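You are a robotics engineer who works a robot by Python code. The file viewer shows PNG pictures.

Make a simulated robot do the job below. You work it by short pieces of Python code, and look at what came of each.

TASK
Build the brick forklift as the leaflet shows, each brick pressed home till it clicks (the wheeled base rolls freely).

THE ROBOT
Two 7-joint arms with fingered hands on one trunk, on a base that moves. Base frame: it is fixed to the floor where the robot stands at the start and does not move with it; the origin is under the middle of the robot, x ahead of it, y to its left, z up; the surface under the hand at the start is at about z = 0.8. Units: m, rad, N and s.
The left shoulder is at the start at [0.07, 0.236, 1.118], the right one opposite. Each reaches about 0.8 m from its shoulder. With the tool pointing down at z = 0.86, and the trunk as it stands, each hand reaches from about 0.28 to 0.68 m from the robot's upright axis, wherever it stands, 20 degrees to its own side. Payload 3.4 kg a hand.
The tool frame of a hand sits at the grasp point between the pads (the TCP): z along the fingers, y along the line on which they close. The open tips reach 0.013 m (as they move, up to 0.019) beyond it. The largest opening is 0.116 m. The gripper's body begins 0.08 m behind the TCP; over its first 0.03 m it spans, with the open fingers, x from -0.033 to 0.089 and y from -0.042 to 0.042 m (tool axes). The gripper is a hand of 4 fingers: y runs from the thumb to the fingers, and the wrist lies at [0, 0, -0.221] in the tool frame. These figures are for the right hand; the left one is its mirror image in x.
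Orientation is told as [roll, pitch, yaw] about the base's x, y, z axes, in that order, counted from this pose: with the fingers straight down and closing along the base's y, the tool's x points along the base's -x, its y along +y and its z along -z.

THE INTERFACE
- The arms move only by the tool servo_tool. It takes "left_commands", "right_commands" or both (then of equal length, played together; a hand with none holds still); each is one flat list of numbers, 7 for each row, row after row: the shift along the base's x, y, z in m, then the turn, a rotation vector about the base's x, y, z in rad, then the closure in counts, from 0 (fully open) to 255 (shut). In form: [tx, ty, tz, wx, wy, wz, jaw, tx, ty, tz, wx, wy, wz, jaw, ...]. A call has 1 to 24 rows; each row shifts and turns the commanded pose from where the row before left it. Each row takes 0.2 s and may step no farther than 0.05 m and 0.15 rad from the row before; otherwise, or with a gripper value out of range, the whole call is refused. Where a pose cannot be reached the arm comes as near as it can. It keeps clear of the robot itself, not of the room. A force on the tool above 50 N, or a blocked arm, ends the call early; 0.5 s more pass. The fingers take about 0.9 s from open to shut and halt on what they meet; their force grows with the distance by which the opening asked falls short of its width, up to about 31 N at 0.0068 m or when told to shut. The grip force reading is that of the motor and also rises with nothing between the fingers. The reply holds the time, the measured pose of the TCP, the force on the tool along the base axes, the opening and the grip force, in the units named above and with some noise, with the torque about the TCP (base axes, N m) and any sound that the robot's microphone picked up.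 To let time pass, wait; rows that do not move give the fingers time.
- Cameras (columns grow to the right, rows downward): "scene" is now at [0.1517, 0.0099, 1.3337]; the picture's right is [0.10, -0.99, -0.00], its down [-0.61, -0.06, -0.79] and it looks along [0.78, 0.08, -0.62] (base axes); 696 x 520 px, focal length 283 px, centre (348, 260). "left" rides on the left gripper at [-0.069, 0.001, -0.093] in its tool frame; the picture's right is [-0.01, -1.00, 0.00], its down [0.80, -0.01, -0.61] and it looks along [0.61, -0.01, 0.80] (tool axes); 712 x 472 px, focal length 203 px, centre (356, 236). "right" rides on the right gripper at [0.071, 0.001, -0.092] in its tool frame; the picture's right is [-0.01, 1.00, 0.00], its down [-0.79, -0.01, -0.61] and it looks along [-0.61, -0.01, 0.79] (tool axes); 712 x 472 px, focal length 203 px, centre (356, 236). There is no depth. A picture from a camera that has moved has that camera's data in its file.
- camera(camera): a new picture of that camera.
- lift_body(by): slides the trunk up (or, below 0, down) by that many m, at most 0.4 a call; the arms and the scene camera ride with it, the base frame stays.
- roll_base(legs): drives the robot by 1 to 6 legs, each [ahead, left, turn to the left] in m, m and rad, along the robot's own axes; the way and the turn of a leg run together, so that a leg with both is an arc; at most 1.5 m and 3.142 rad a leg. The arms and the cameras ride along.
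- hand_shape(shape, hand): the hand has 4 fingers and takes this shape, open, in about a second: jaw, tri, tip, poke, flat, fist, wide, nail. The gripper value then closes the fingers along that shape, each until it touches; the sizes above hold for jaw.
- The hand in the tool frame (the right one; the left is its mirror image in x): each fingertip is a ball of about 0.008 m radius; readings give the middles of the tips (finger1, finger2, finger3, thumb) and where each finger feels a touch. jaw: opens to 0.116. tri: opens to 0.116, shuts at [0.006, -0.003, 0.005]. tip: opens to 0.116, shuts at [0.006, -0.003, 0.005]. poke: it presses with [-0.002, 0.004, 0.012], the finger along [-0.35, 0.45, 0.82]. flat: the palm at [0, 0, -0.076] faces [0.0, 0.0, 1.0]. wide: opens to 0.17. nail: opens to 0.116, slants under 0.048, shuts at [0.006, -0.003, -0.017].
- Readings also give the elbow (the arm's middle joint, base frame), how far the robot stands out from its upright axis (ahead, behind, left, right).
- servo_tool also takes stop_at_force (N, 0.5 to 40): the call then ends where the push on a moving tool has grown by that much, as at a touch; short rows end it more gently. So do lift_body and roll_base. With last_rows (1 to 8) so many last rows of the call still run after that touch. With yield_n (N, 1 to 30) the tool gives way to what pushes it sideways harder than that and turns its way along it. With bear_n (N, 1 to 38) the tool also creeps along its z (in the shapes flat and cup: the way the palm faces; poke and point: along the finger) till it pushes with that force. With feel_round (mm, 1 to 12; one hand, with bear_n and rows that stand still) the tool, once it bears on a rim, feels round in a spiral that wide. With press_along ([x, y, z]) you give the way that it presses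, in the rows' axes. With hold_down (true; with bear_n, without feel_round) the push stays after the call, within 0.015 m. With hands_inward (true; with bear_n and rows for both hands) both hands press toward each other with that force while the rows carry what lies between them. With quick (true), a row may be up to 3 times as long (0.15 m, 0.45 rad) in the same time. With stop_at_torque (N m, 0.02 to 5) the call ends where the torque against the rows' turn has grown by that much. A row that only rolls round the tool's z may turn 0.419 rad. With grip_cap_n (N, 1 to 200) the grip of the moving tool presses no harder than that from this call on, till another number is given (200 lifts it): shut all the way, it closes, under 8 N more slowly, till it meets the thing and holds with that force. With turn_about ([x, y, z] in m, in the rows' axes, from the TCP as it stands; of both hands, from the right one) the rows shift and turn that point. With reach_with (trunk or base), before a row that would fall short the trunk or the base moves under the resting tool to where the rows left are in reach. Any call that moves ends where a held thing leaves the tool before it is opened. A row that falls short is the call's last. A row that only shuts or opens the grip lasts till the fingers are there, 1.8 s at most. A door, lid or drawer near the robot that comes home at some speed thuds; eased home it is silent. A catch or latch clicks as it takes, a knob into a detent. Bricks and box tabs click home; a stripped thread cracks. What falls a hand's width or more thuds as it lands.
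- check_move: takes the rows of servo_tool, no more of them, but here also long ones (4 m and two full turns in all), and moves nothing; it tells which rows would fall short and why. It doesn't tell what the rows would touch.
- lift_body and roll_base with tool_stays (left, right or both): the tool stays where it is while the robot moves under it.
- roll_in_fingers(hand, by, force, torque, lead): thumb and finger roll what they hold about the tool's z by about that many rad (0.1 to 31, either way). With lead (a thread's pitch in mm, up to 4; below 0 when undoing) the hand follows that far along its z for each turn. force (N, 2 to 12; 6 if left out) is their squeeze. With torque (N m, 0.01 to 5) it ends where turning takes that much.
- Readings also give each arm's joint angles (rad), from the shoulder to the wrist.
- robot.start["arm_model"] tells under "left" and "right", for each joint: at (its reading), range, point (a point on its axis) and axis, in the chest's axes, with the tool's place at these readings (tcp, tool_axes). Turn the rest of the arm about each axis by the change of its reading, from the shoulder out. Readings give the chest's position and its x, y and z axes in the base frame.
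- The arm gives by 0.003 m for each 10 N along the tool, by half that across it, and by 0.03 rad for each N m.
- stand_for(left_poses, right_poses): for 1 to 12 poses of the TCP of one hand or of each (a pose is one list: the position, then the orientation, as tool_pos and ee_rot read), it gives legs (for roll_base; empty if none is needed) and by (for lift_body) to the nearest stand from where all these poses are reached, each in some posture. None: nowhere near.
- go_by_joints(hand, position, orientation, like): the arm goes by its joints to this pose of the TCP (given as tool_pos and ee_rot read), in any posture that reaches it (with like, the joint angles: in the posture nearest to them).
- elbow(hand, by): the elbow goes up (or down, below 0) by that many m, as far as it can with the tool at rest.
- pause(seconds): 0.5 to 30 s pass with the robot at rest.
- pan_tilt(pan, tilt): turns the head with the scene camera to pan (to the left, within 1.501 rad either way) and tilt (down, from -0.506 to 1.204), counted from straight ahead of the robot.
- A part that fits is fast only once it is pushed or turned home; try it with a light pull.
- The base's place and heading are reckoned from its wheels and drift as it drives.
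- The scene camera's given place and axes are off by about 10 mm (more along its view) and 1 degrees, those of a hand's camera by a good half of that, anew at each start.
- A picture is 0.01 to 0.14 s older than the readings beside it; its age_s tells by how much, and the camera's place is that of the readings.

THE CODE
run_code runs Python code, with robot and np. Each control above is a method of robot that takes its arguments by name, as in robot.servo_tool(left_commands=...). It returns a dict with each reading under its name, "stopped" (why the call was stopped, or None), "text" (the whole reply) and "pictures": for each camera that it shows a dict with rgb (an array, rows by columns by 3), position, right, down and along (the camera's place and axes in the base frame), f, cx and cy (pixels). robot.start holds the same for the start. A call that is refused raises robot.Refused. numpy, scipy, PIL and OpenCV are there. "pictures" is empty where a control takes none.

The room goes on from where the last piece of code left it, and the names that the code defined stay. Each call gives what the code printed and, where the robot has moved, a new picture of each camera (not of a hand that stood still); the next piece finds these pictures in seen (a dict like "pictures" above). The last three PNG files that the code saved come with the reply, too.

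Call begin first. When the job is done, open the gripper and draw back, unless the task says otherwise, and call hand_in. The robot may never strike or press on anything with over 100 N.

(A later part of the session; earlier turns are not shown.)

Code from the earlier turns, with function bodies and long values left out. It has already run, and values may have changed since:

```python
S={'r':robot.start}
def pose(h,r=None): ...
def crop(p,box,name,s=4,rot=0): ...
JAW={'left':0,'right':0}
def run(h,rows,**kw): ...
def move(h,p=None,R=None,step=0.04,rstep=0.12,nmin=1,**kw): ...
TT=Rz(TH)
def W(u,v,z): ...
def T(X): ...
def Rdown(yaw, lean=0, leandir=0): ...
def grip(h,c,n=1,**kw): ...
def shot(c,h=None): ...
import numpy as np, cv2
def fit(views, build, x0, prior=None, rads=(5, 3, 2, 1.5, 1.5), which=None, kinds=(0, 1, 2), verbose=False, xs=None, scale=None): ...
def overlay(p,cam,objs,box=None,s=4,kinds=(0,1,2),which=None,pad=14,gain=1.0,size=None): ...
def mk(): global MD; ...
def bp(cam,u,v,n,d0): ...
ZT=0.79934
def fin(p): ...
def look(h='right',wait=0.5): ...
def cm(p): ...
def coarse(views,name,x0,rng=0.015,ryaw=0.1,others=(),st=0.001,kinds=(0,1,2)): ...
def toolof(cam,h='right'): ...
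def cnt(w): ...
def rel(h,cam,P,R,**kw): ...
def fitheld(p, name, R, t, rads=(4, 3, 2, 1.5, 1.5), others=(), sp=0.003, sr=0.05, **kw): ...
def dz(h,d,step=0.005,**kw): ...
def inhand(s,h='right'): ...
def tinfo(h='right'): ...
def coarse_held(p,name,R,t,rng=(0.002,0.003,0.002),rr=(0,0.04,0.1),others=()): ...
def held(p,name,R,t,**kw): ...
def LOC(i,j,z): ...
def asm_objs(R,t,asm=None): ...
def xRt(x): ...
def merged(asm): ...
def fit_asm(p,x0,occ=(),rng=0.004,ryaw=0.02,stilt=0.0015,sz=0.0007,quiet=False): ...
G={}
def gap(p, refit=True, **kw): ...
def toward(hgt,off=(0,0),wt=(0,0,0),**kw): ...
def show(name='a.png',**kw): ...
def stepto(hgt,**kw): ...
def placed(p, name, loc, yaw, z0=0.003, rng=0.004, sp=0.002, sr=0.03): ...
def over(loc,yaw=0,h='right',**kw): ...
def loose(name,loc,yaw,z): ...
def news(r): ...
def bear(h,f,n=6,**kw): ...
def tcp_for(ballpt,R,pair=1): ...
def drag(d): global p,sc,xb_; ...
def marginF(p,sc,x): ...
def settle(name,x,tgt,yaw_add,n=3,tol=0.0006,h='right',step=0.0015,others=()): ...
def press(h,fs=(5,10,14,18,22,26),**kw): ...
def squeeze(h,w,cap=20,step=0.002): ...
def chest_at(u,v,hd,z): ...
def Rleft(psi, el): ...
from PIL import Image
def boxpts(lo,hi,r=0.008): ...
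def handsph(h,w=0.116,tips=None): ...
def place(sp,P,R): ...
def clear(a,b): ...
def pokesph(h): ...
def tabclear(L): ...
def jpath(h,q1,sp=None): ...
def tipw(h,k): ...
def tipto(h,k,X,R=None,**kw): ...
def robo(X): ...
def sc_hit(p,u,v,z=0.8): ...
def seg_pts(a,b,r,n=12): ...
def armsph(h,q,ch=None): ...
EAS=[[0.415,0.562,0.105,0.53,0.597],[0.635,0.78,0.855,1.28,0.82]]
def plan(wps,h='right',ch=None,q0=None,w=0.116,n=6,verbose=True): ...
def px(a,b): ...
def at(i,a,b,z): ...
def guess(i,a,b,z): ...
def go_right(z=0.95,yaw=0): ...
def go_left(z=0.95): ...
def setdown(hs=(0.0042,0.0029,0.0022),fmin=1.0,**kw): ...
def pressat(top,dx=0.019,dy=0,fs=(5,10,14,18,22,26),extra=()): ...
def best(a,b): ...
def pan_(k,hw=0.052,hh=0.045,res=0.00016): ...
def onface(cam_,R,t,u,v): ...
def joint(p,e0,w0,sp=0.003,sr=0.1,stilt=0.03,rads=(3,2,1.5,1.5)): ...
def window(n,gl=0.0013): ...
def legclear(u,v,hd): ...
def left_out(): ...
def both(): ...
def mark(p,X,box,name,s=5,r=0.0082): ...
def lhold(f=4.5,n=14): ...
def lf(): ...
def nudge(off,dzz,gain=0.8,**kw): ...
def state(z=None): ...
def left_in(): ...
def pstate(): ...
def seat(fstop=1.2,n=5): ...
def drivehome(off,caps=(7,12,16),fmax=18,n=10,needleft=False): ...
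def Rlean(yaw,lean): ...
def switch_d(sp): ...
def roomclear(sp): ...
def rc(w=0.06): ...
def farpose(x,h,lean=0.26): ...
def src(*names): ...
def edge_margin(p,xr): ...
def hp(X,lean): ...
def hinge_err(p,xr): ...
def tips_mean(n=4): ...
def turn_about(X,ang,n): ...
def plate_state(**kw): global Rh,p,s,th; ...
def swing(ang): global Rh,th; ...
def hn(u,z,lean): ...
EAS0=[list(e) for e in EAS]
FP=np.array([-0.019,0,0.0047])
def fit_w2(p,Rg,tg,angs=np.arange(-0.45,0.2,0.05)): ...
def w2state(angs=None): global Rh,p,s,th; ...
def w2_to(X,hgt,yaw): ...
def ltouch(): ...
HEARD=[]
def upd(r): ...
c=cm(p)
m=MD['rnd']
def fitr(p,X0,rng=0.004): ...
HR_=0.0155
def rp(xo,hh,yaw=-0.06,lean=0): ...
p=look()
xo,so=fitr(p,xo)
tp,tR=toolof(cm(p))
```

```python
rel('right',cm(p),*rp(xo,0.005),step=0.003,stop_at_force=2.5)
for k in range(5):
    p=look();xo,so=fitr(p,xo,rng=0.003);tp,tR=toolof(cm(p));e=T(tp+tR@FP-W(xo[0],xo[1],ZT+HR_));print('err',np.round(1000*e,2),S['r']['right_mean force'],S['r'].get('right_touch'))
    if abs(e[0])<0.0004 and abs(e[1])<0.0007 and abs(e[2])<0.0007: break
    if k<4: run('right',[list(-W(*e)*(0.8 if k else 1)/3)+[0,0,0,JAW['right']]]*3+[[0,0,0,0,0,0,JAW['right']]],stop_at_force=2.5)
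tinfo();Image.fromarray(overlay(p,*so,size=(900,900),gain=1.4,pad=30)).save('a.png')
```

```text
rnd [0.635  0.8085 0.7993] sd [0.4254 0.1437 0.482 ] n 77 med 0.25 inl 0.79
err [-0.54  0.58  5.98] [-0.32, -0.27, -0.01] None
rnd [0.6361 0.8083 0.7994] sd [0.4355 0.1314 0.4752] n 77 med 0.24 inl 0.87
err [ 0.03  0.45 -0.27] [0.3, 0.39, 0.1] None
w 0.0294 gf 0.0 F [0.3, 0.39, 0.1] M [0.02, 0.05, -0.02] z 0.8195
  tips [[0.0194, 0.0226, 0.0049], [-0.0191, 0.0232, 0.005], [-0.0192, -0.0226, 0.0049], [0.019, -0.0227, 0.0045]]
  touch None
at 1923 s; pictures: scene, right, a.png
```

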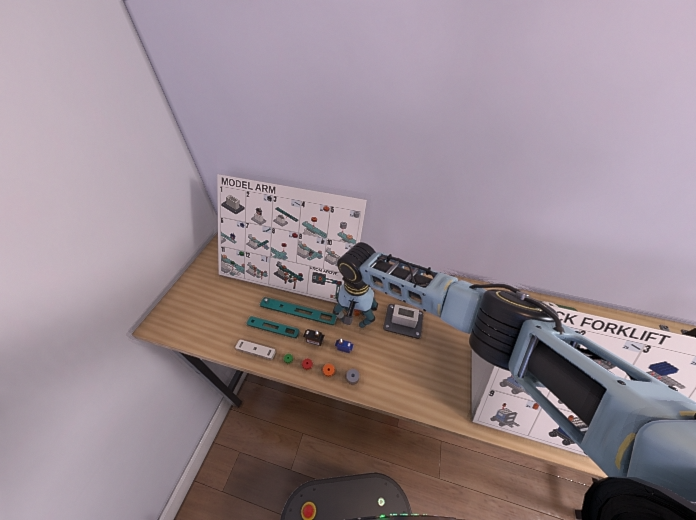

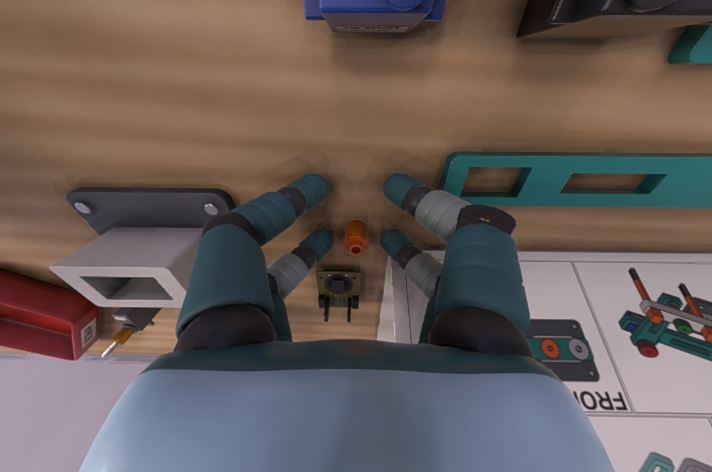

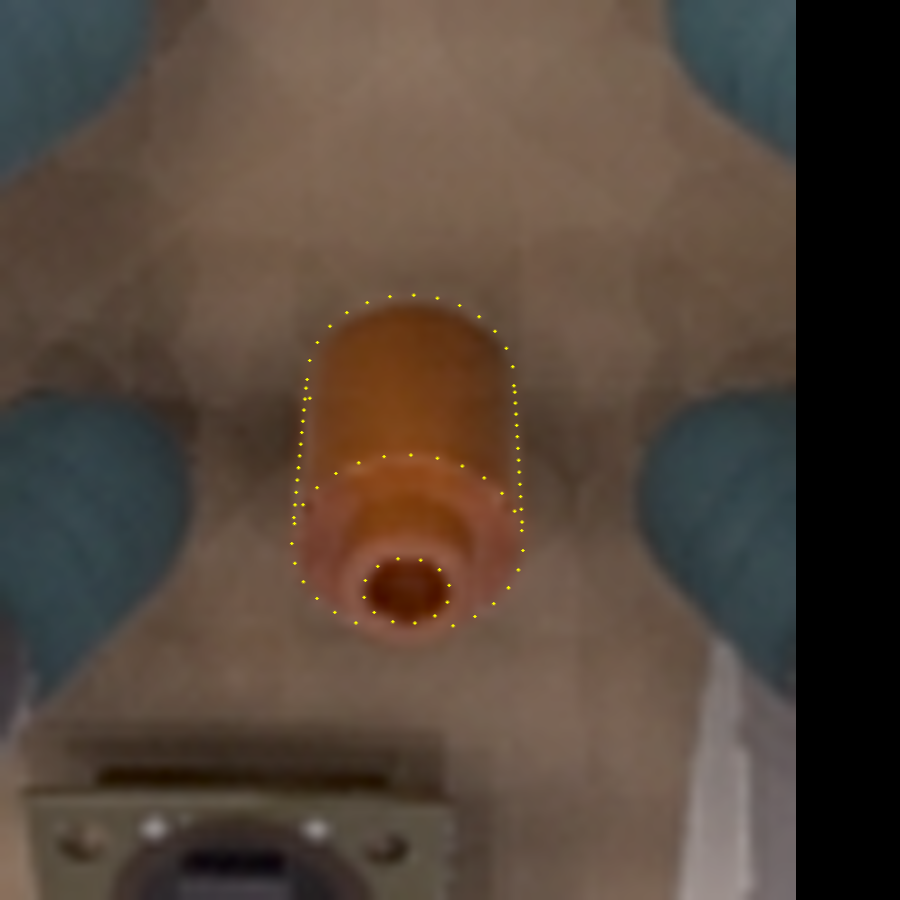

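```python
Rh,th=inhand(so);print(th*1000)
squeeze('right',0.019,cap=3);grip('right',cnt(0.005),n=8,grip_cap_n=3);tinfo()
dz('right',0.008,step=0.002)
p=look();Rh1,th1,s=fitheld(p,'rnd',Rh,th,rads=(3,2,1.5,1.5),sp=0.001,sr=0.03);tinfo()
Image.fromarray(overlay(p,*s,size=(900,900),gain=1.5,pad=30)).save('a.png')
```

```text
[-19.0278  -0.4318  19.8996]
w 0.0202 gf 0.0 F [-0.16, 0.01, -0.12] M [0.06, 0.0, -0.05] z 0.8195
  tips [[0.019, 0.0167, 0.0043], [-0.0199, 0.0167, 0.0041], [-0.019, -0.018, 0.0049], [0.0197, -0.018, 0.0039]]
  touch None
w 0.0106 gf 3.2 F [0.01, -0.14, -0.06] M [0.03, 0.01, 0.03] z 0.8195
  tips [[0.0195, 0.0069, 0.0028], [-0.0193, 0.014, 0.0043], [-0.0194, -0.013, 0.0042], [0.0185, -0.0105, 0.0031]]
  touch [None, [-0.0176, 0.0076, 0.0046], [-0.0189, -0.0066, 0.0055], None]
held rnd t [-19.1914   0.1664  19.6993] rot vs guess [ 0.0223 -0.01    0.0001] sd [ 0.6464  0.27    0.7849 15.5681 21.4345 29.9987] n 41 med 0.24 inl 0.90
w 0.0106 gf 3.1 F [-0.13, 0.14, -0.1] M [0.03, 0.03, -0.01] z 0.828
  tips [[0.0195, 0.0069, 0.0028], [-0.0193, 0.014, 0.0043], [-0.0194, -0.013, 0.0042], [0.0185, -0.0105, 0.0031]]
  touch [None, [-0.0185, 0.008, 0.0034], [-0.0185, -0.0075, 0.0056], None]
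at 1933 s; pictures: scene, right, a.png
```

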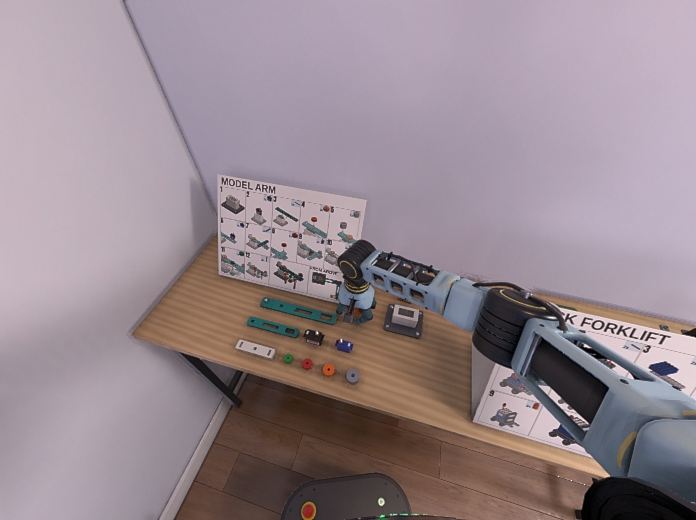

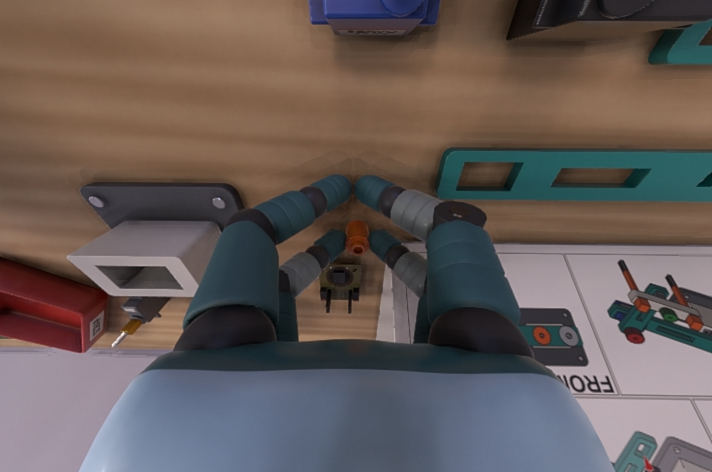

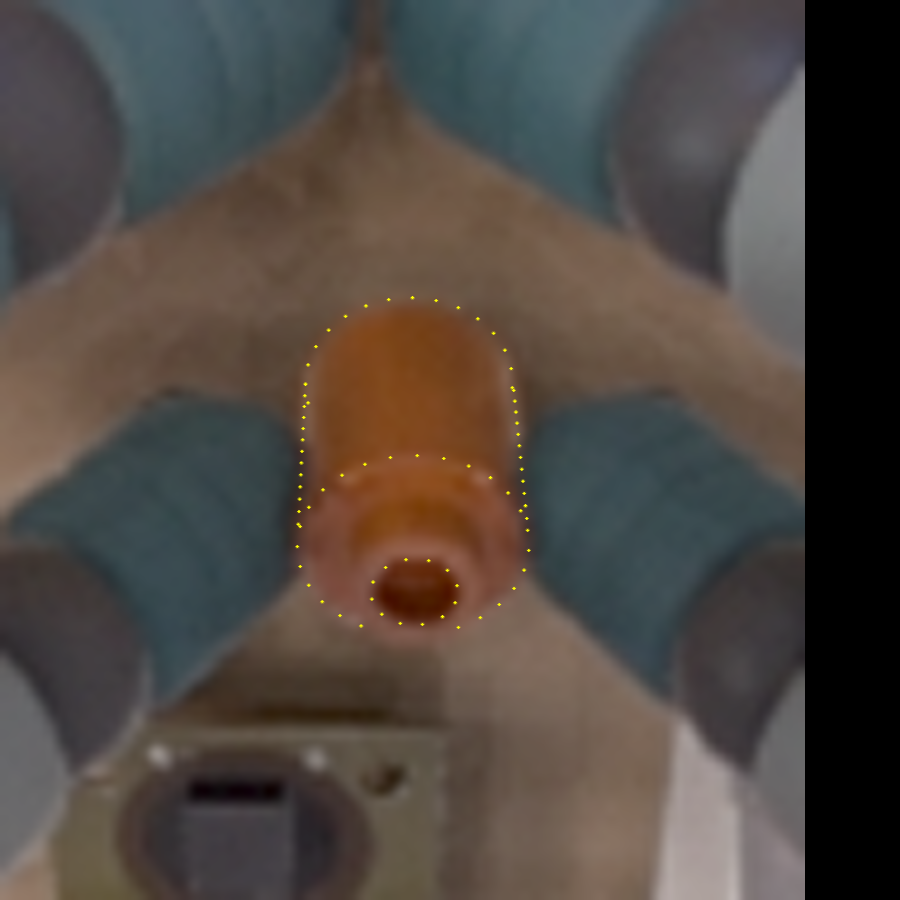

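```python
Rh0,th0=Rh,th;Rh,th=Rh1,th1
move('right',pose('right')[0]+W(-0.004,-0.004,0.03),step=0.006);move('right',W(0.56,0.75,0.92),step=0.012)
upd(robot.pause(seconds=2));p=look();Rh1,th1,s=fitheld(p,'rnd',Rh,th,rads=(3,2,1.5,1.5),sp=0.001,sr=0.03);tinfo()
assert np.linalg.norm(th1-th)<0.0012
EAS[0]=list(EAS0[0]);EAS[0][2]=0.07;WALL=0.803
go_right(z=0.975)
p=look();Rh1,th1,s=fitheld(p,'rnd',Rh,th,rads=(3,2,1.5,1.5),sp=0.001,sr=0.03);tinfo()
```

```text
held rnd t [-19.4507   0.1207  19.7212] rot vs guess [ 0.0065 -0.007  -0.0001] sd [ 0.6144  0.3034  0.7884 16.7228 20.233  29.993 ] n 36 med 0.24 inl 0.92
w 0.0106 gf 3.2 F [-0.12, 0.32, 0.09] M [0.0, 0.02, 0.0] z 0.9238
  tips [[0.0195, 0.0069, 0.0028], [-0.0193, 0.014, 0.0043], [-0.0194, -0.013, 0.0042], [0.0185, -0.0105, 0.0031]]
  touch [None, [-0.0177, 0.0082, 0.0041], [-0.0196, -0.0065, 0.0058], None]
drive [-0.0343  0.7146 -0.004 ] None []
{'e1': np.float64(0.11241895601909674), 'e2': np.float64(0.4521373613740321), 'wall': np.float64(0.3961458246216233)} [None, [-0.0187, 0.0075, 0.0041], [-0.0189, -0.0074, 0.0055], None]
drive [-0.0309  0.1779 -0.004 ] None []
drive [ 0.1769  0.1765 -0.006 ] None []
[ 0.5552 -0.0849  0.975 ] [0.923, 1.206, -1.182, 2.149, 1.267, -1.508, -0.675]
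held rnd t [-19.5764   0.0689  19.7317] rot vs guess [-0.0032 -0.0083 -0.0002] sd [ 0.6021  0.2697  0.7749 15.4849 19.5646 29.994 ] n 40 med 0.21 inl 0.90
w 0.0106 gf 3.2 F [-0.12, 0.2, 0.08] M [-0.02, 0.0, -0.03] z 0.9737
  tips [[0.0195, 0.0069, 0.0028], [-0.0193, 0.014, 0.0043], [-0.0194, -0.013, 0.0042], [0.0185, -0.0105, 0.0031]]
  touch [None, [-0.0182, 0.0074, 0.0036], [-0.0198, -0.0072, 0.0048], None]
at 1964 s; pictures: scene, right, left
```

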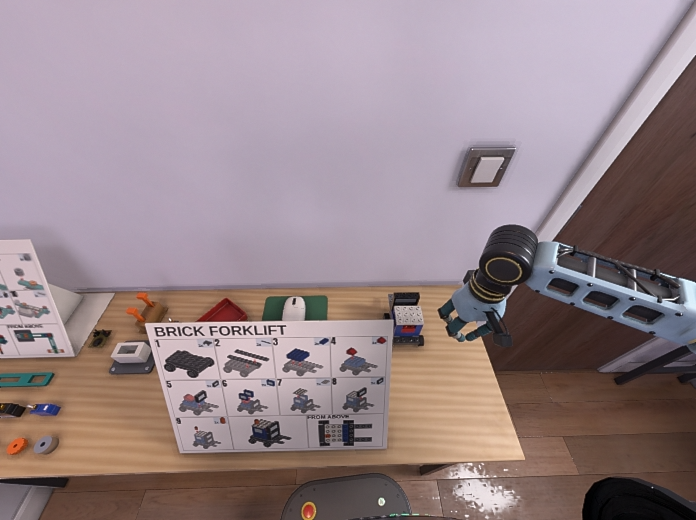

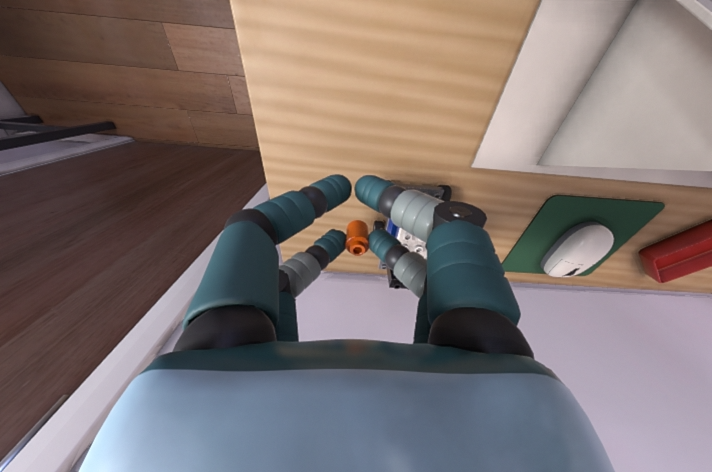

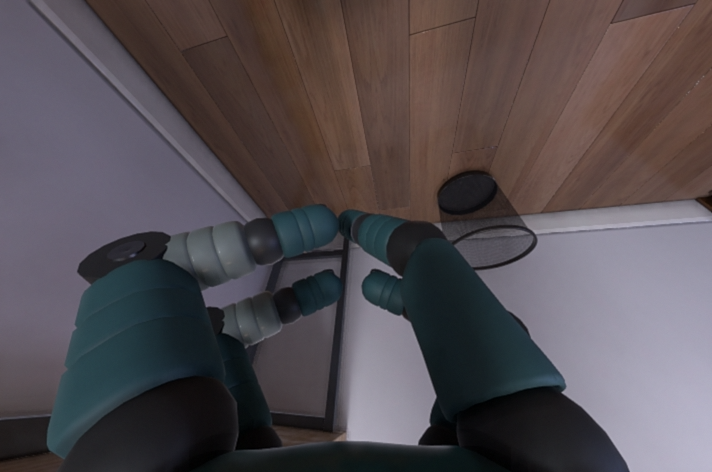

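```python
Rh,th=Rh1,th1
G.update(name='rnd',loc=LOC(1,1,0.0704),yaw=0.06,Rh=Rh,th=th,Rh0=Rh,th0=th,h='right')
move('right',W(0.60,-0.025,0.97),Rdown(-0.08),step=0.012);rc(0.016)
p=look();e,w=gap(p,refit=False,rng=0.018,ryaw=0.06);show(pad=40)
c=cm(p)
```

```text
hand e1 0.043 e2 0.812 wall 0.140 | arm e1 0.113 e2 0.836 wall 0.154 switch 0.148 [0.981, 0.911, -1.196, 1.95, 1.213, -1.602, -0.532] elbow [ 0.404 -0.26   1.193]
asm [ 0.6426 -0.0107 -0.0893  0.8212 -0.     -0.    ] n 398 med 0.16 inl 0.93
  GAP mm [-1.18 -9.68 49.84] rot [-0.0164 -0.0136  0.0019]
at 1966 s; pictures: scene, right, a.png
```

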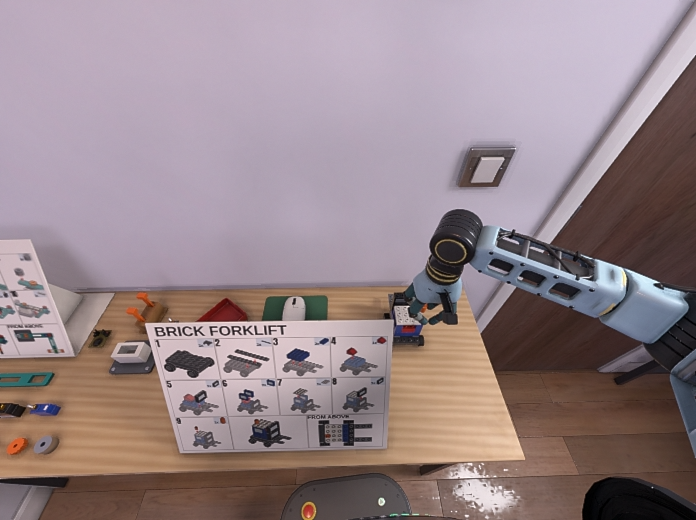

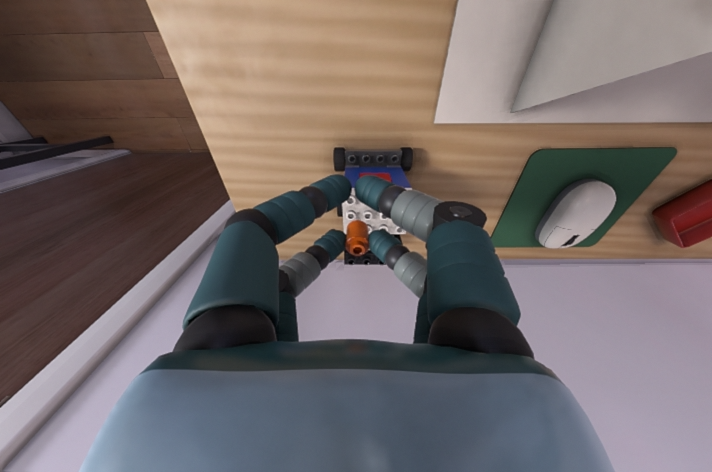

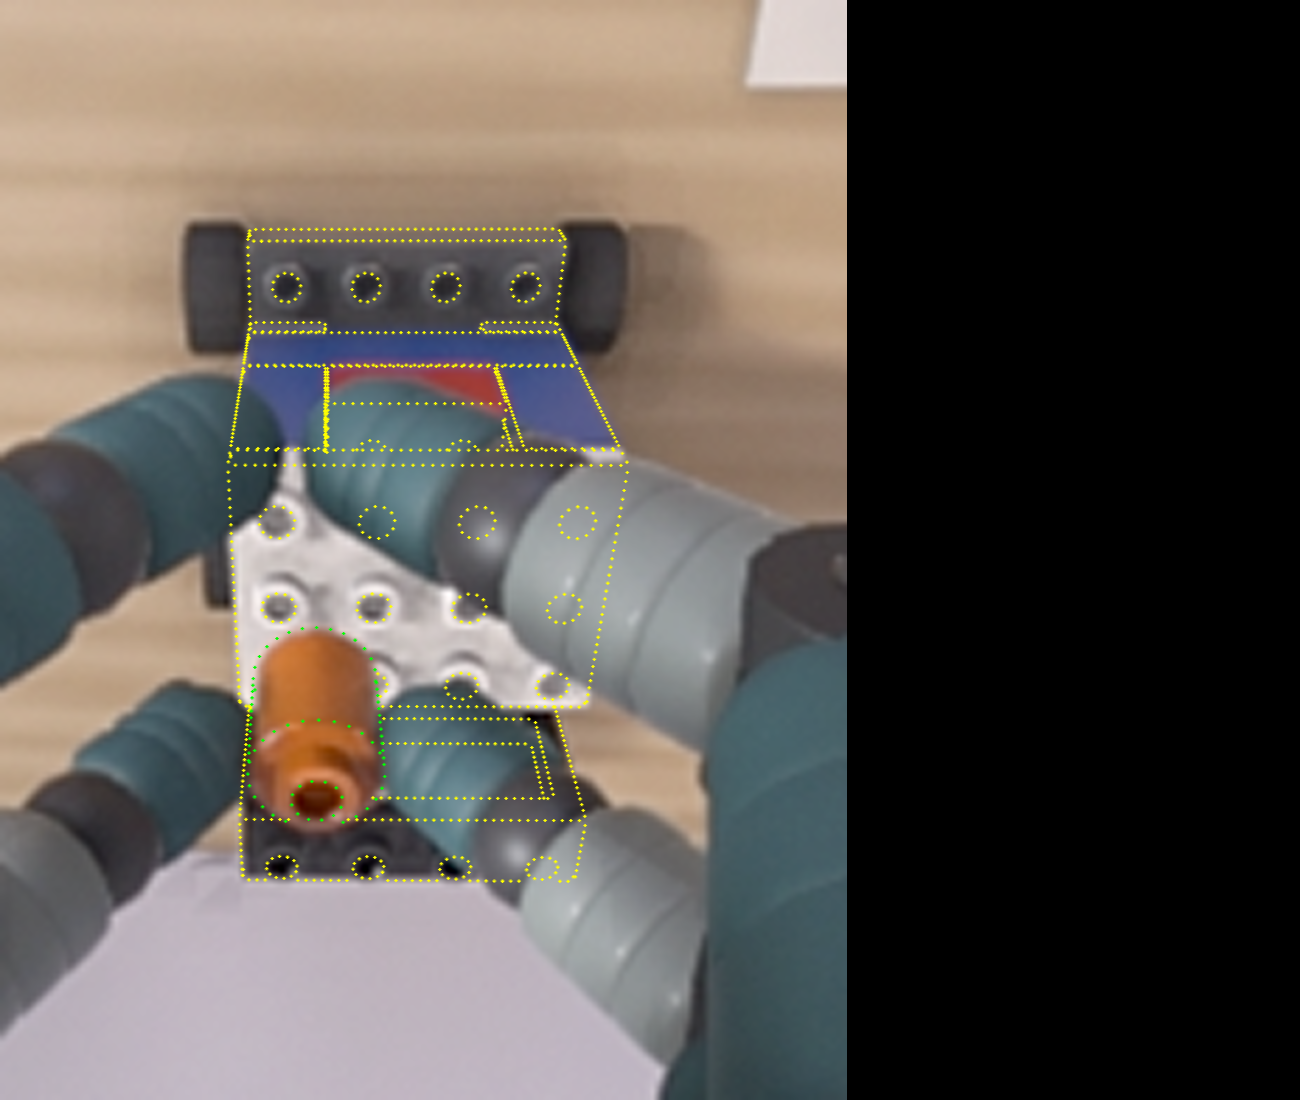

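```python
G['th']=np.array([-0.0193,0.0001,0.0198]);G['th0']=G['th']
for hh,st in ((0.025,0.006),(0.012,0.003),(0.0075,0.0015),(0.0062,0.001)):
    toward(hh,step=st,rstep=0.04,stop_at_force=2.5);p=look();e,w=gap(p,refit=False,rng=0.003,ryaw=0.0);print(S['r']['right_mean force'])
tp,tR=toolof(cm(p));R,t=xRt(G['x']);Rh1,th1,s=fitheld(p,'rnd',G['Rh'],G['th'],rads=(3,2,1.5,1.5),sp=0.0007,sr=0.02,others=[(MD['asm'],tR.T@R,tR.T@(t-tp))])
show(pad=25);rc(0.016)
```

```text
asm [ 0.6442 -0.0104 -0.0903  0.8211 -0.     -0.0001] n 378 med 0.18 inl 0.84
  GAP mm [ 1.21  0.95 25.8 ] rot [-0.0019 -0.0036  0.0025]
[-0.17, -0.07, -0.38]
asm [ 0.6432 -0.0104 -0.087   0.821  -0.0001  0.    ] n 444 med 0.24 inl 0.84
  GAP mm [-0.19 -0.2  11.79] rot [-0.0011 -0.0034  0.0006]
[0.1, -0.11, 0.17]
asm [ 0.6423 -0.0114 -0.0903  0.8202  0.      0.    ] n 433 med 0.22 inl 0.86
  GAP mm [0.31 0.42 7.35] rot [-0.0008 -0.0021  0.0017]
[-0.09, 0.14, -0.59]
asm [ 0.6424 -0.0113 -0.0897  0.8201 -0.      0.0002] n 464 med 0.27 inl 0.78
  GAP mm [-0.77 -0.84  6.21] rot [-0.0018  0.0079 -0.0065]
[-0.25, 0.13, -0.1]
held rnd t [-19.5177   0.221   19.7453] rot vs guess [-0.0041 -0.0011 -0.0001] sd [ 0.4549  0.2691  0.5659 13.5861 15.4749 19.9967] n 37 med 0.22 inl 0.92
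hand e1 0.034 e2 0.802 wall 0.135 | arm e1 0.081 e2 0.825 wall 0.148 switch 0.143 [0.918, 0.859, -1.234, 1.859, 1.157, -1.518, -0.552] elbow [ 0.401 -0.244  1.177]
at 1973 s; pictures: scene, right, a.png
```

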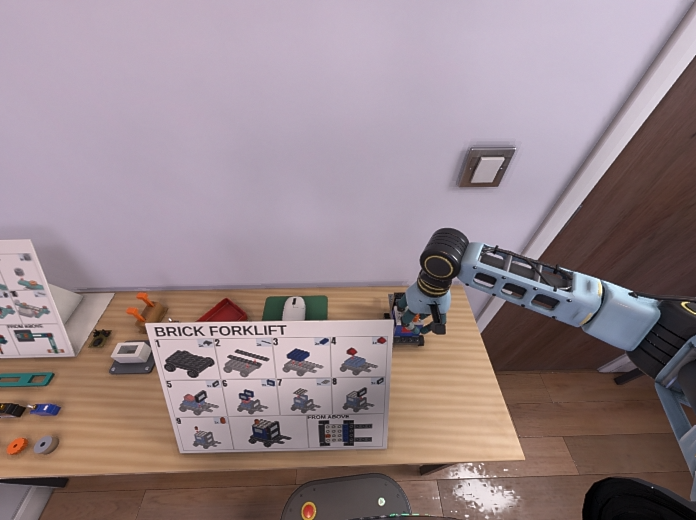

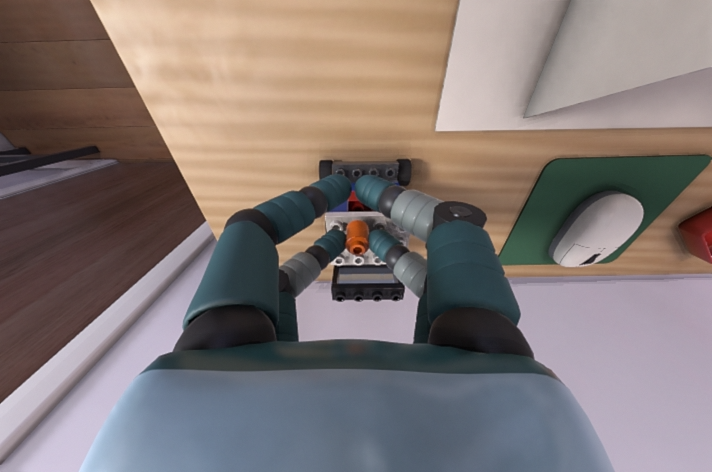

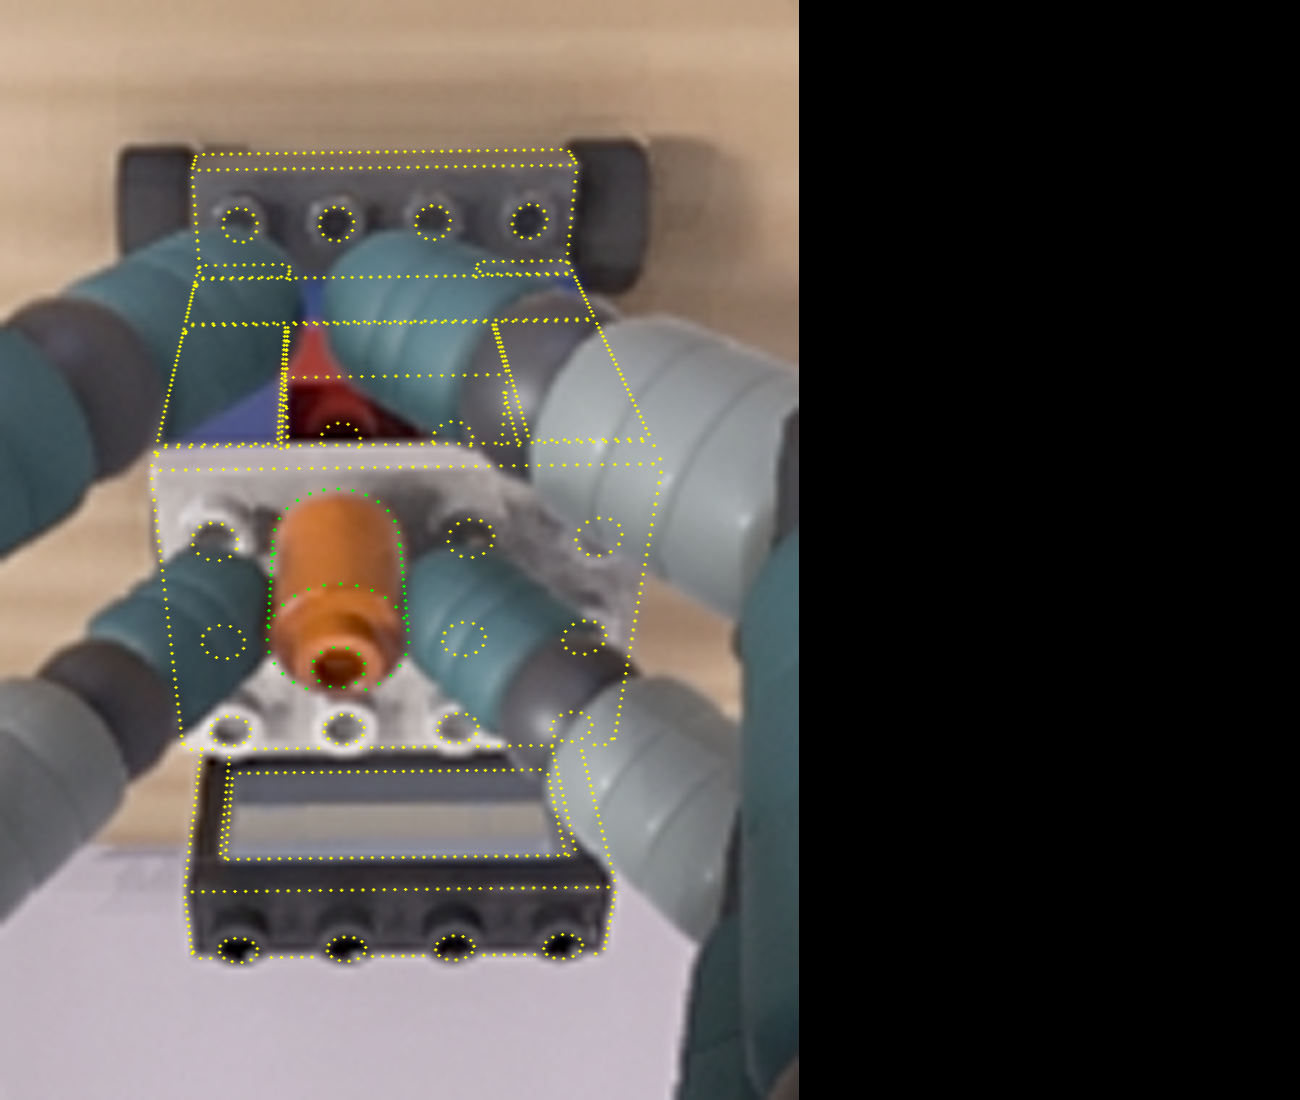

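```python
def rstate():
    global p
    p=look();e,w=gap(p,refit=False,rng=0.0025,ryaw=0.0,quiet=True);tp,tR=toolof(cm(p));R,t=xRt(G['x'])
    Rh1,th1,s=fitheld(p,'rnd',G['Rh'],G['th'],rads=(3,2,1.5,1.5),sp=0.0007,sr=0.02,others=[(MD['asm'],tR.T@R,tR.T@(t-tp))])
    print('     asm',G['x'][:3],'F',np.round(T(S['r']['right_mean force']),1),S['r'].get('right_touch'));return e,w
nudge(e,0.0,gain=0.8);e,w=rstate()
for k in range(5):
    nudge(e,-0.001,gain=0.7);e,w=rstate()
    if S['r']['right_mean force'][2]>1.0 or HEARD: break
```

```text
GAP mm [-0.57 -0.34  6.6 ] rot [-0.0003  0.0074 -0.0067]
held rnd t [-19.4973   0.2124  19.7698] rot vs guess [-0.0041 -0.0005 -0.0001] sd [ 0.4575  0.2722  0.5659 13.6026 15.5109 19.9968] n 37 med 0.24 inl 0.89
     asm [ 0.6435 -0.0109 -0.0887] F [-0.2 -0.1  0. ] [None, [-0.0173, 0.0078, 0.0037], [-0.0194, -0.0074, 0.0049], None]
  GAP mm [0.22 0.06 6.27] rot [-0.0008  0.0056 -0.0075]
held rnd t [-19.5112   0.2386  19.763 ] rot vs guess [-0.005  -0.0009 -0.0001] sd [ 0.4581  0.2615  0.5656 13.3685 15.5301 19.9967] n 37 med 0.21 inl 0.92
     asm [ 0.6444 -0.012  -0.0895] F [ 0.3 -0.2  0. ] [None, [-0.0181, 0.0077, 0.0034], [-0.0193, -0.0068, 0.0055], None]
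  GAP mm [-0.21  0.05  5.08] rot [-0.002   0.0061 -0.0087]
held rnd t [-19.5245   0.2066  19.7568] rot vs guess [-0.0039 -0.0014 -0.0001] sd [ 0.4593  0.269   0.5617 13.5174 15.5039 19.9966] n 38 med 0.25 inl 0.89
     asm [ 0.6438 -0.0109 -0.0871] F [-0.2 -0.3 -0.3] [None, [-0.0177, 0.0084, 0.0044], [-0.0193, -0.0069, 0.0044], None]
  GAP mm [ 1.   -0.17  4.  ] rot [-0.0013  0.0063 -0.008 ]
held rnd t [-19.4679   0.1851  19.5809] rot vs guess [-0.0014  0.0123  0.0002] sd [ 0.4581  0.2516  0.5638 13.3178 15.5842 19.9977] n 38 med 0.21 inl 0.95
     asm [ 0.643  -0.012  -0.0893] F [-0.3 -0.2  1. ] [None, [-0.0183, 0.0082, 0.004], [-0.0195, -0.0067, 0.0058], None]
at 1979 s; pictures: scene
```

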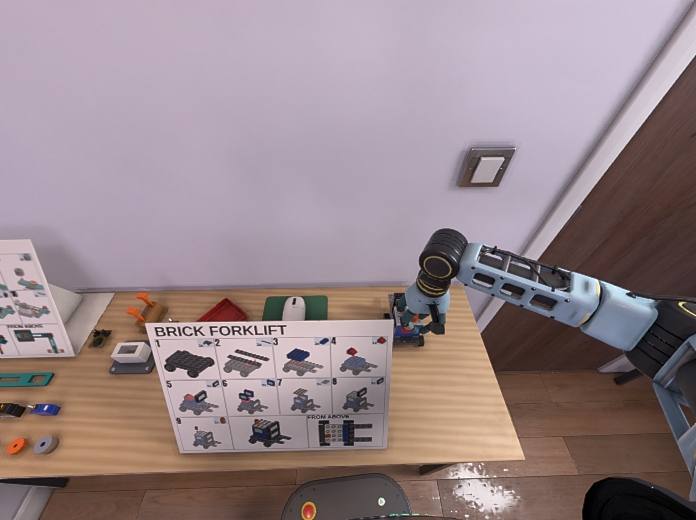

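```python
nudge(e,0.0008,gain=0.9);e,w=rstate()
if np.abs(e[:2]).max()>0.0005: nudge(e,0.0,gain=0.8);e,w=rstate()
for k in range(3):
    nudge(e,-0.0008,gain=0.7);e,w=rstate()
    if S['r']['right_mean force'][2]>0.9 or HEARD: break
```

```text
GAP mm [-0.32  0.16  4.64] rot [-0.0012  0.0063 -0.0066]
held rnd t [-19.5075   0.226   19.7614] rot vs guess [-0.0042 -0.0006 -0.0001] sd [ 0.4601  0.2682  0.5629 13.6015 15.7002 19.9968] n 38 med 0.26 inl 0.89
     asm [ 0.641  -0.0112 -0.0913] F [-0.6  0.1  0. ] [None, [-0.0183, 0.0083, 0.0034], [-0.0191, -0.0072, 0.0051], None]
  GAP mm [-0.39  0.38  4.18] rot [-0.0012  0.0061 -0.0062]
held rnd t [-19.5504   0.1117  19.7608] rot vs guess [-0.0003 -0.0019 -0.    ] sd [ 0.4661  0.2422  0.5617 13.1583 15.7508 19.9963] n 38 med 0.20 inl 0.89
     asm [ 0.6409 -0.0112 -0.0918] F [-0.3 -0.1  0.2] [None, [-0.0177, 0.0077, 0.0042], [-0.0195, -0.0066, 0.0044], None]
  GAP mm [ 0.03 -0.54  2.95] rot [-0.0018  0.0053 -0.0048]
held rnd t [-19.6467   0.3553  19.5961] rot vs guess [-0.0081  0.0044 -0.0001] sd [ 0.4573  0.3015  0.5616 14.3207 15.5338 19.9977] n 37 med 0.23 inl 0.92
     asm [ 0.6419 -0.0124 -0.0913] F [-0.1  0.3  1.3] [None, [-0.018, 0.0082, 0.0049], [-0.0189, -0.0072, 0.0031], None]
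at 1983 s; pictures: scene
```

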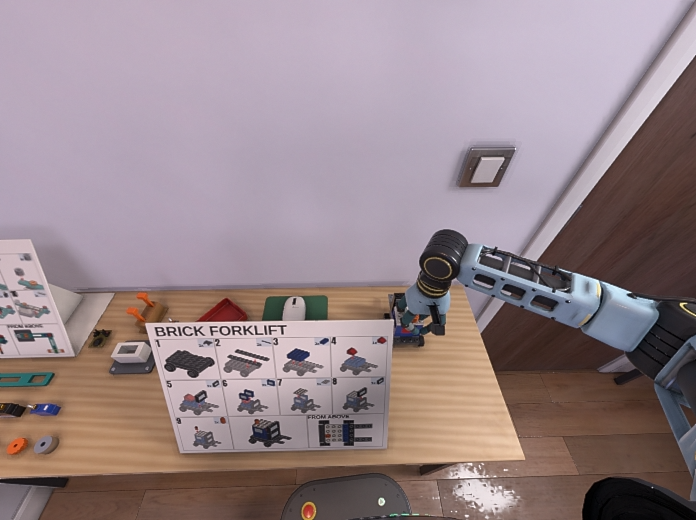

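```python
grip('right',JAW['right'],n=4,grip_cap_n=7);tinfo();e,w=rstate()
for k in range(8):
    nudge(e,-0.0008,gain=0.4)
    if HEARD: break
    e,w=rstate()
    if HEARD or S['r']['right_mean force'][2]>8 or np.abs(e[:2]).max()>0.0015: break
print(HEARD,S['r']['right_wrist_force'])
```

```text
w 0.0104 gf 7.5 F [0.32, 0.47, 1.78] M [0.0, -0.03, 0.0] z 0.9243
  tips [[0.0188, 0.0044, 0.0017], [-0.018, 0.0137, 0.0039], [-0.0191, -0.0126, 0.0045], [0.019, -0.0074, 0.0017]]
  touch [None, [-0.0176, 0.0093, 0.0037], [-0.019, -0.0063, 0.0049], None]
  GAP mm [ 0.08 -0.65  2.83] rot [-0.0019  0.0055 -0.0057]
held rnd t [-19.5911   0.3038  19.6077] rot vs guess [-0.0047  0.0047 -0.    ] sd [ 0.4613  0.3417  0.5618 15.2084 15.6857 19.9978] n 33 med 0.23 inl 0.82
     asm [ 0.6418 -0.0124 -0.0906] F [-0.2  0.7  1.8] [None, [-0.0177, 0.0087, 0.0041], [-0.0193, -0.0072, 0.0048], None]
  GAP mm [ 0.04 -0.52  3.02] rot [-0.0017  0.0071 -0.006 ]
held rnd t [-19.5993   0.2983  19.6086] rot vs guess [-0.0052  0.0053 -0.    ] sd [ 0.4564  0.3287  0.5633 14.9071 15.483  19.9978] n 33 med 0.21 inl 0.94
     asm [ 0.6428 -0.0112 -0.0903] F [-0.4 -0.2  1.4] [None, [-0.0177, 0.0092, 0.0037], [-0.0192, -0.0065, 0.0049], None]
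  GAP mm [ 0.13 -0.04  2.18] rot [-0.0026  0.0042 -0.0074]
held rnd t [-19.7295   0.2086  19.5304] rot vs guess [-0.0009  0.0052  0.0001] sd [ 0.4581  0.3026  0.5578 14.407  15.2122 19.9972] n 34 med 0.16 inl 0.97
     asm [ 0.6434 -0.0108 -0.0912] F [-0.2 -1.4  3.4] [None, [-0.0179, 0.0075, 0.0041], [-0.0193, -0.0076, 0.0056], None]
  GAP mm [ 0.02 -0.01  1.46] rot [-0.0032  0.0052 -0.0096]
held rnd t [-19.6876   0.1998  19.5143] rot vs guess [-0.0017  0.0066  0.0001] sd [ 0.4637  0.3161  0.5581 14.6077 15.3679 19.9975] n 34 med 0.16 inl 0.85
     asm [ 0.6425 -0.011  -0.0862] F [-0.1 -1.2  3.2] [None, [-0.0185, 0.0077, 0.0039], [-0.0188, -0.0068, 0.0047], None]
  GAP mm [-0.    0.02  1.45] rot [-0.0032  0.0052 -0.0102]
held rnd t [-19.718    0.2052  19.5121] rot vs guess [-0.0019  0.006   0.0001] sd [ 0.4667  0.3135  0.5583 14.5532 15.4464 19.9976] n 34 med 0.14 inl 0.82
     asm [ 0.6424 -0.011  -0.0855] F [ 0.  -1.3  3.4] [None, [-0.0179, 0.0076, 0.0038], [-0.0188, -0.0076, 0.005], None]
  GAP mm [-0.37 -0.2   0.37] rot [-0.002   0.0038 -0.0054]
held rnd t [-19.7285   0.2414  19.5118] rot vs guess [-0.0018  0.0064  0.0001] sd [ 0.4733  0.3256  0.5603 14.8637 15.6557 19.9976] n 34 med 0.21 inl 0.79
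     asm [ 0.6445 -0.0117 -0.0914] F [ 0.2 -1.6  4.3] [None, [-0.0178, 0.0084, 0.0039], [-0.0187, -0.008, 0.0045], None]
  GAP mm [-0.4  -0.21  0.4 ] rot [-0.002   0.0041 -0.0047]
held rnd t [-19.7253   0.2355  19.5212] rot vs guess [-0.0018  0.0064  0.0001] sd [ 0.4734  0.3253  0.5613 14.8559 15.7147 19.9976] n 34 med 0.23 inl 0.79
     asm [ 0.6441 -0.0117 -0.092 ] F [-0.2 -1.1  3.8] [None, [-0.0176, 0.0072, 0.0042], [-0.0194, -0.0085, 0.0039], None]
  GAP mm [-0.46 -0.23  0.24] rot [-0.0025  0.002  -0.0053]
held rnd t [-19.7226   0.2929  19.5326] rot vs guess [0.0001 0.0068 0.0001] sd [ 0.4719  0.2972  0.5553 14.5367 15.624  19.9974] n 35 med 0.19 inl 0.86
     asm [ 0.6448 -0.0118 -0.0915] F [-0.3 -1.9  6.1] [None, [-0.0171, 0.0083, 0.0038], [-0.0191, -0.0077, 0.0063], None]
  GAP mm [-0.42 -0.3  -0.13] rot [-0.0029 -0.0007 -0.0055]
held rnd t [-19.7528   0.3528  19.4776] rot vs guess [-0.0008  0.0055  0.0001] sd [ 0.4716  0.3194  0.5593 14.871  15.5579 19.9975] n 33 med 0.23 inl 0.88
     asm [ 0.6454 -0.0115 -0.0926] F [-0.  -1.7  7.6] [None, [-0.0179, 0.0086, 0.0047], [-0.0196, -0.009, 0.0071], None]
[] [-0.4, -0.9, 7.4]
at 1994 s; pictures: scene, right
```

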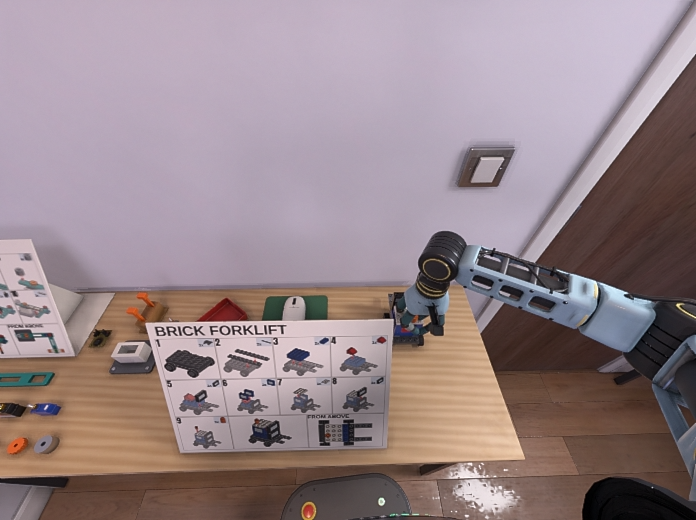

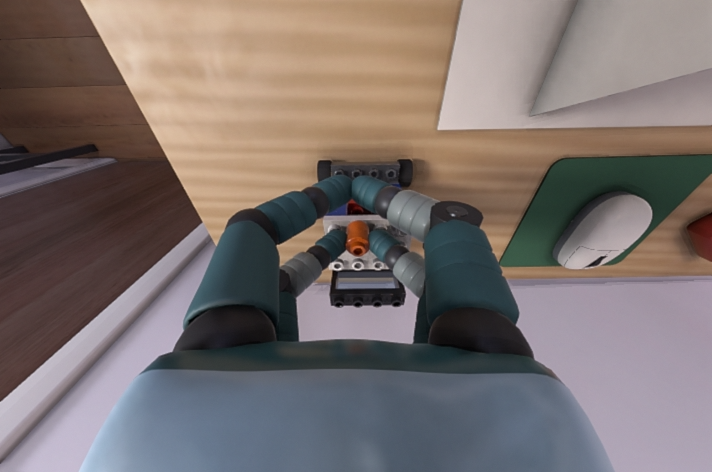

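```python
run('right',[[0,0,0.0006,0,0,0,JAW['right']]]*3+[[0,0,0,0,0,0,JAW['right']]]*2);print(S['r']['right_mean force'])
grip('right',cnt(0.030),n=4,grip_cap_n=3);print(S['r']['right_mean force'],S['r'].get('right_touch'))
dz('right',0.006,step=0.002);dz('right',0.018,step=0.005)
y=placed(look(),'rnd',G['loc'],0.0,z0=0.0005,rng=0.003,sp=0.0005,sr=0.01);show(pad=20);print(HEARD)
```

```text
[-0.11, -1.35, 4.03]
[-0.27, -0.23, 0.36] None
asm [ 0.6451 -0.0126 -0.0891  0.821 ] PART mm [-0.03  0.2   0.28] rot [-0.0012  0.0004 -0.    ] sd [ 0.52  0.19  0.77  8.64  9.39 10.  ] n 931 med 0.25 inl 0.86
[]
at 2001 s; pictures: scene, right, a.png
```

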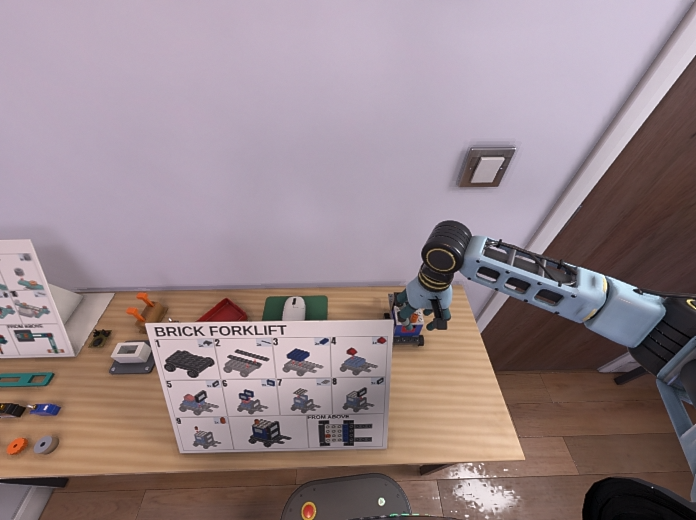

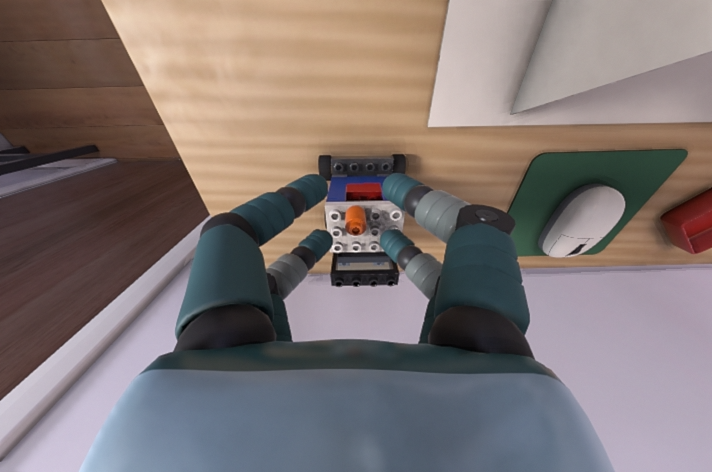

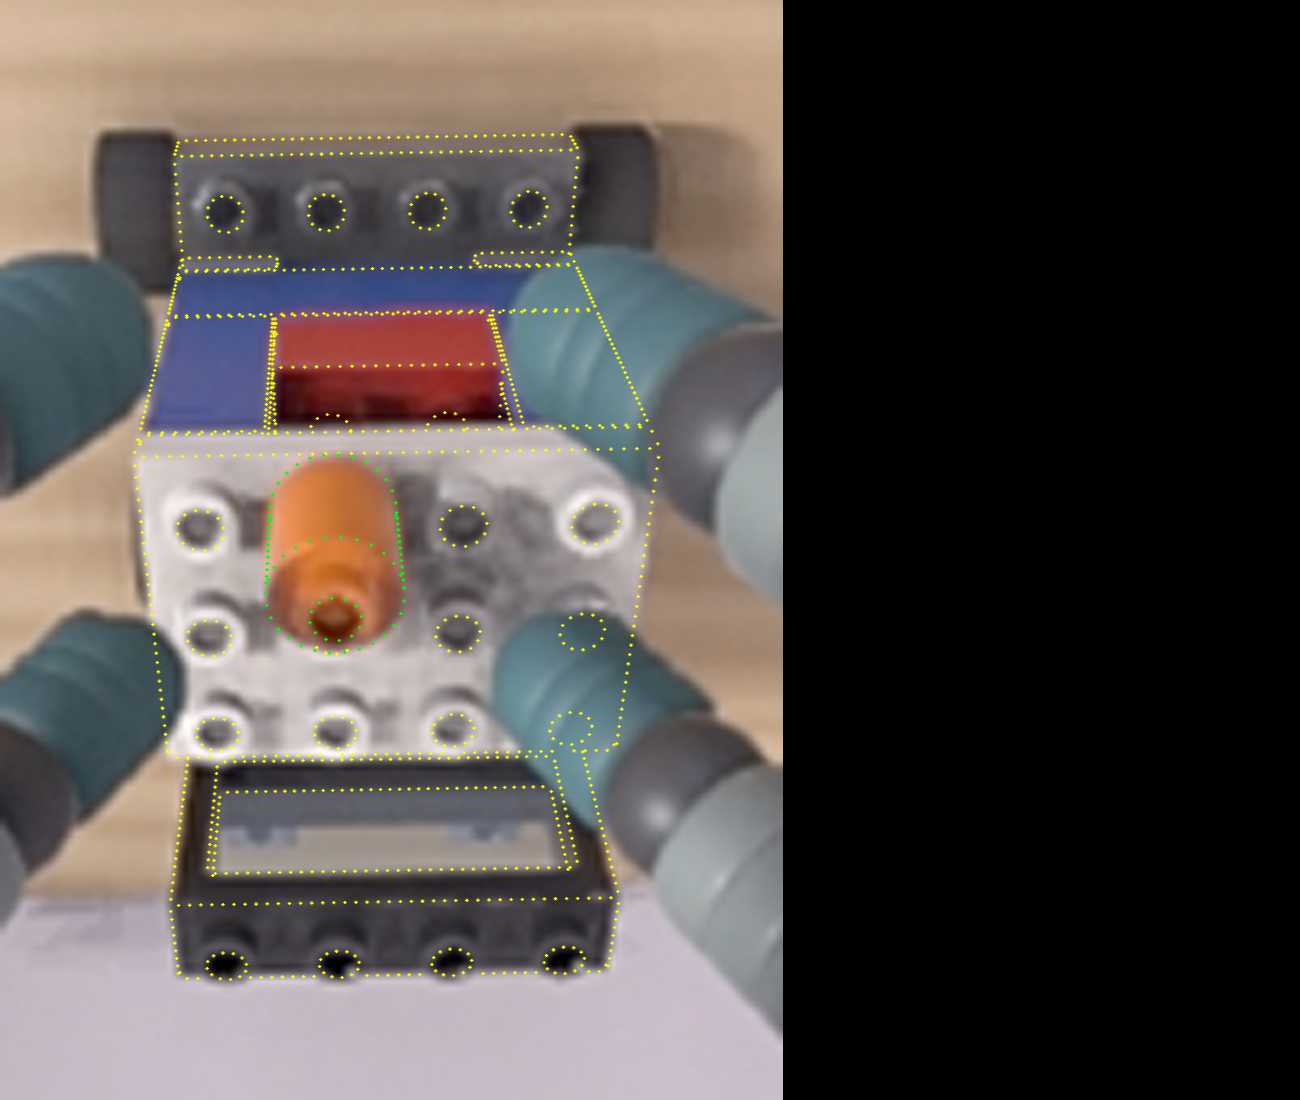

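```python
_cam=robot.camera(camera='right');print([k for k in _cam.keys()][:40])
_shot0=shot
def shot(c,h=None):
    r=robot.camera(camera=c);p=dict(r['pictures'][c])
    if 'right_tool_pos' in r: upd(r)
    elif r.get('heard') or 'click' in r['text']: HEARD.append(('cam',r['text'][:200]));print('   >>> heard (camera)',r['text'][:200])
    h=h or (c if c!='scene' else 'right')
    p['tp'],p['tR']=pose(h);p['cam']=c;p['q']=S['r'][h+'_joint angles'];p['t']=S['r']['t']
    return p
dz('right',0.006,step=0.003)
grip('right',255,n=4,grip_cap_n=10);tinfo()
tp_=np.array(S['r']['right_fingertips']);ym=(tp_[0,1]+tp_[3,1])/2;print('groove y',ym)
oc_=loose('rnd',G['loc'],0.0,0.0003)
over(G['loc']+[0.019,-ym,0.0237+0.021],occ=oc_,step=0.004,stop_at_force=3)
over(G['loc']+[0.019,-ym,0.0237+0.016],occ=oc_,step=0.001,stop_at_force=2)
p=look();x,s,info=fit_asm(p,G['x'],occ=oc_(G['x']));G['x']=x;R,t=xRt(x);tp,tR=toolof(cm(p));print(1000*(R.T@(tp+tR@np.array([0.019,ym,0])-t)-G['loc']),S['r']['right_mean force'],HEARD)
```

```text
['stopped', 'text', 'taken', 'pictures']
w 0.0001 gf 10.0 F [-0.1, 0.01, -0.08] M [0.0, -0.02, 0.01] z 0.949
  tips [[0.0189, 0.0033, 0.0054], [-0.0192, 0.0046, 0.0043], [-0.0191, -0.0053, 0.0042], [0.0191, -0.0069, 0.0043]]
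  touch None
groove y -0.0018
tool in model [-38.35  -0.77   4.24] asm [ 0.644  -0.0112 -0.0938  0.8219] inl 0.89
tool in model [ 0.52 -2.01  4.73] asm [ 0.6449 -0.0114 -0.0908  0.8202] inl 0.79
asm [ 0.6442 -0.0104 -0.0903  0.8205 -0.0001  0.0001] n 789 med 0.25 inl 0.80
[ 0.4393  0.3245 39.6685] [-0.54, 0.43, -0.22] []
at 2009 s; pictures: scene, right
```

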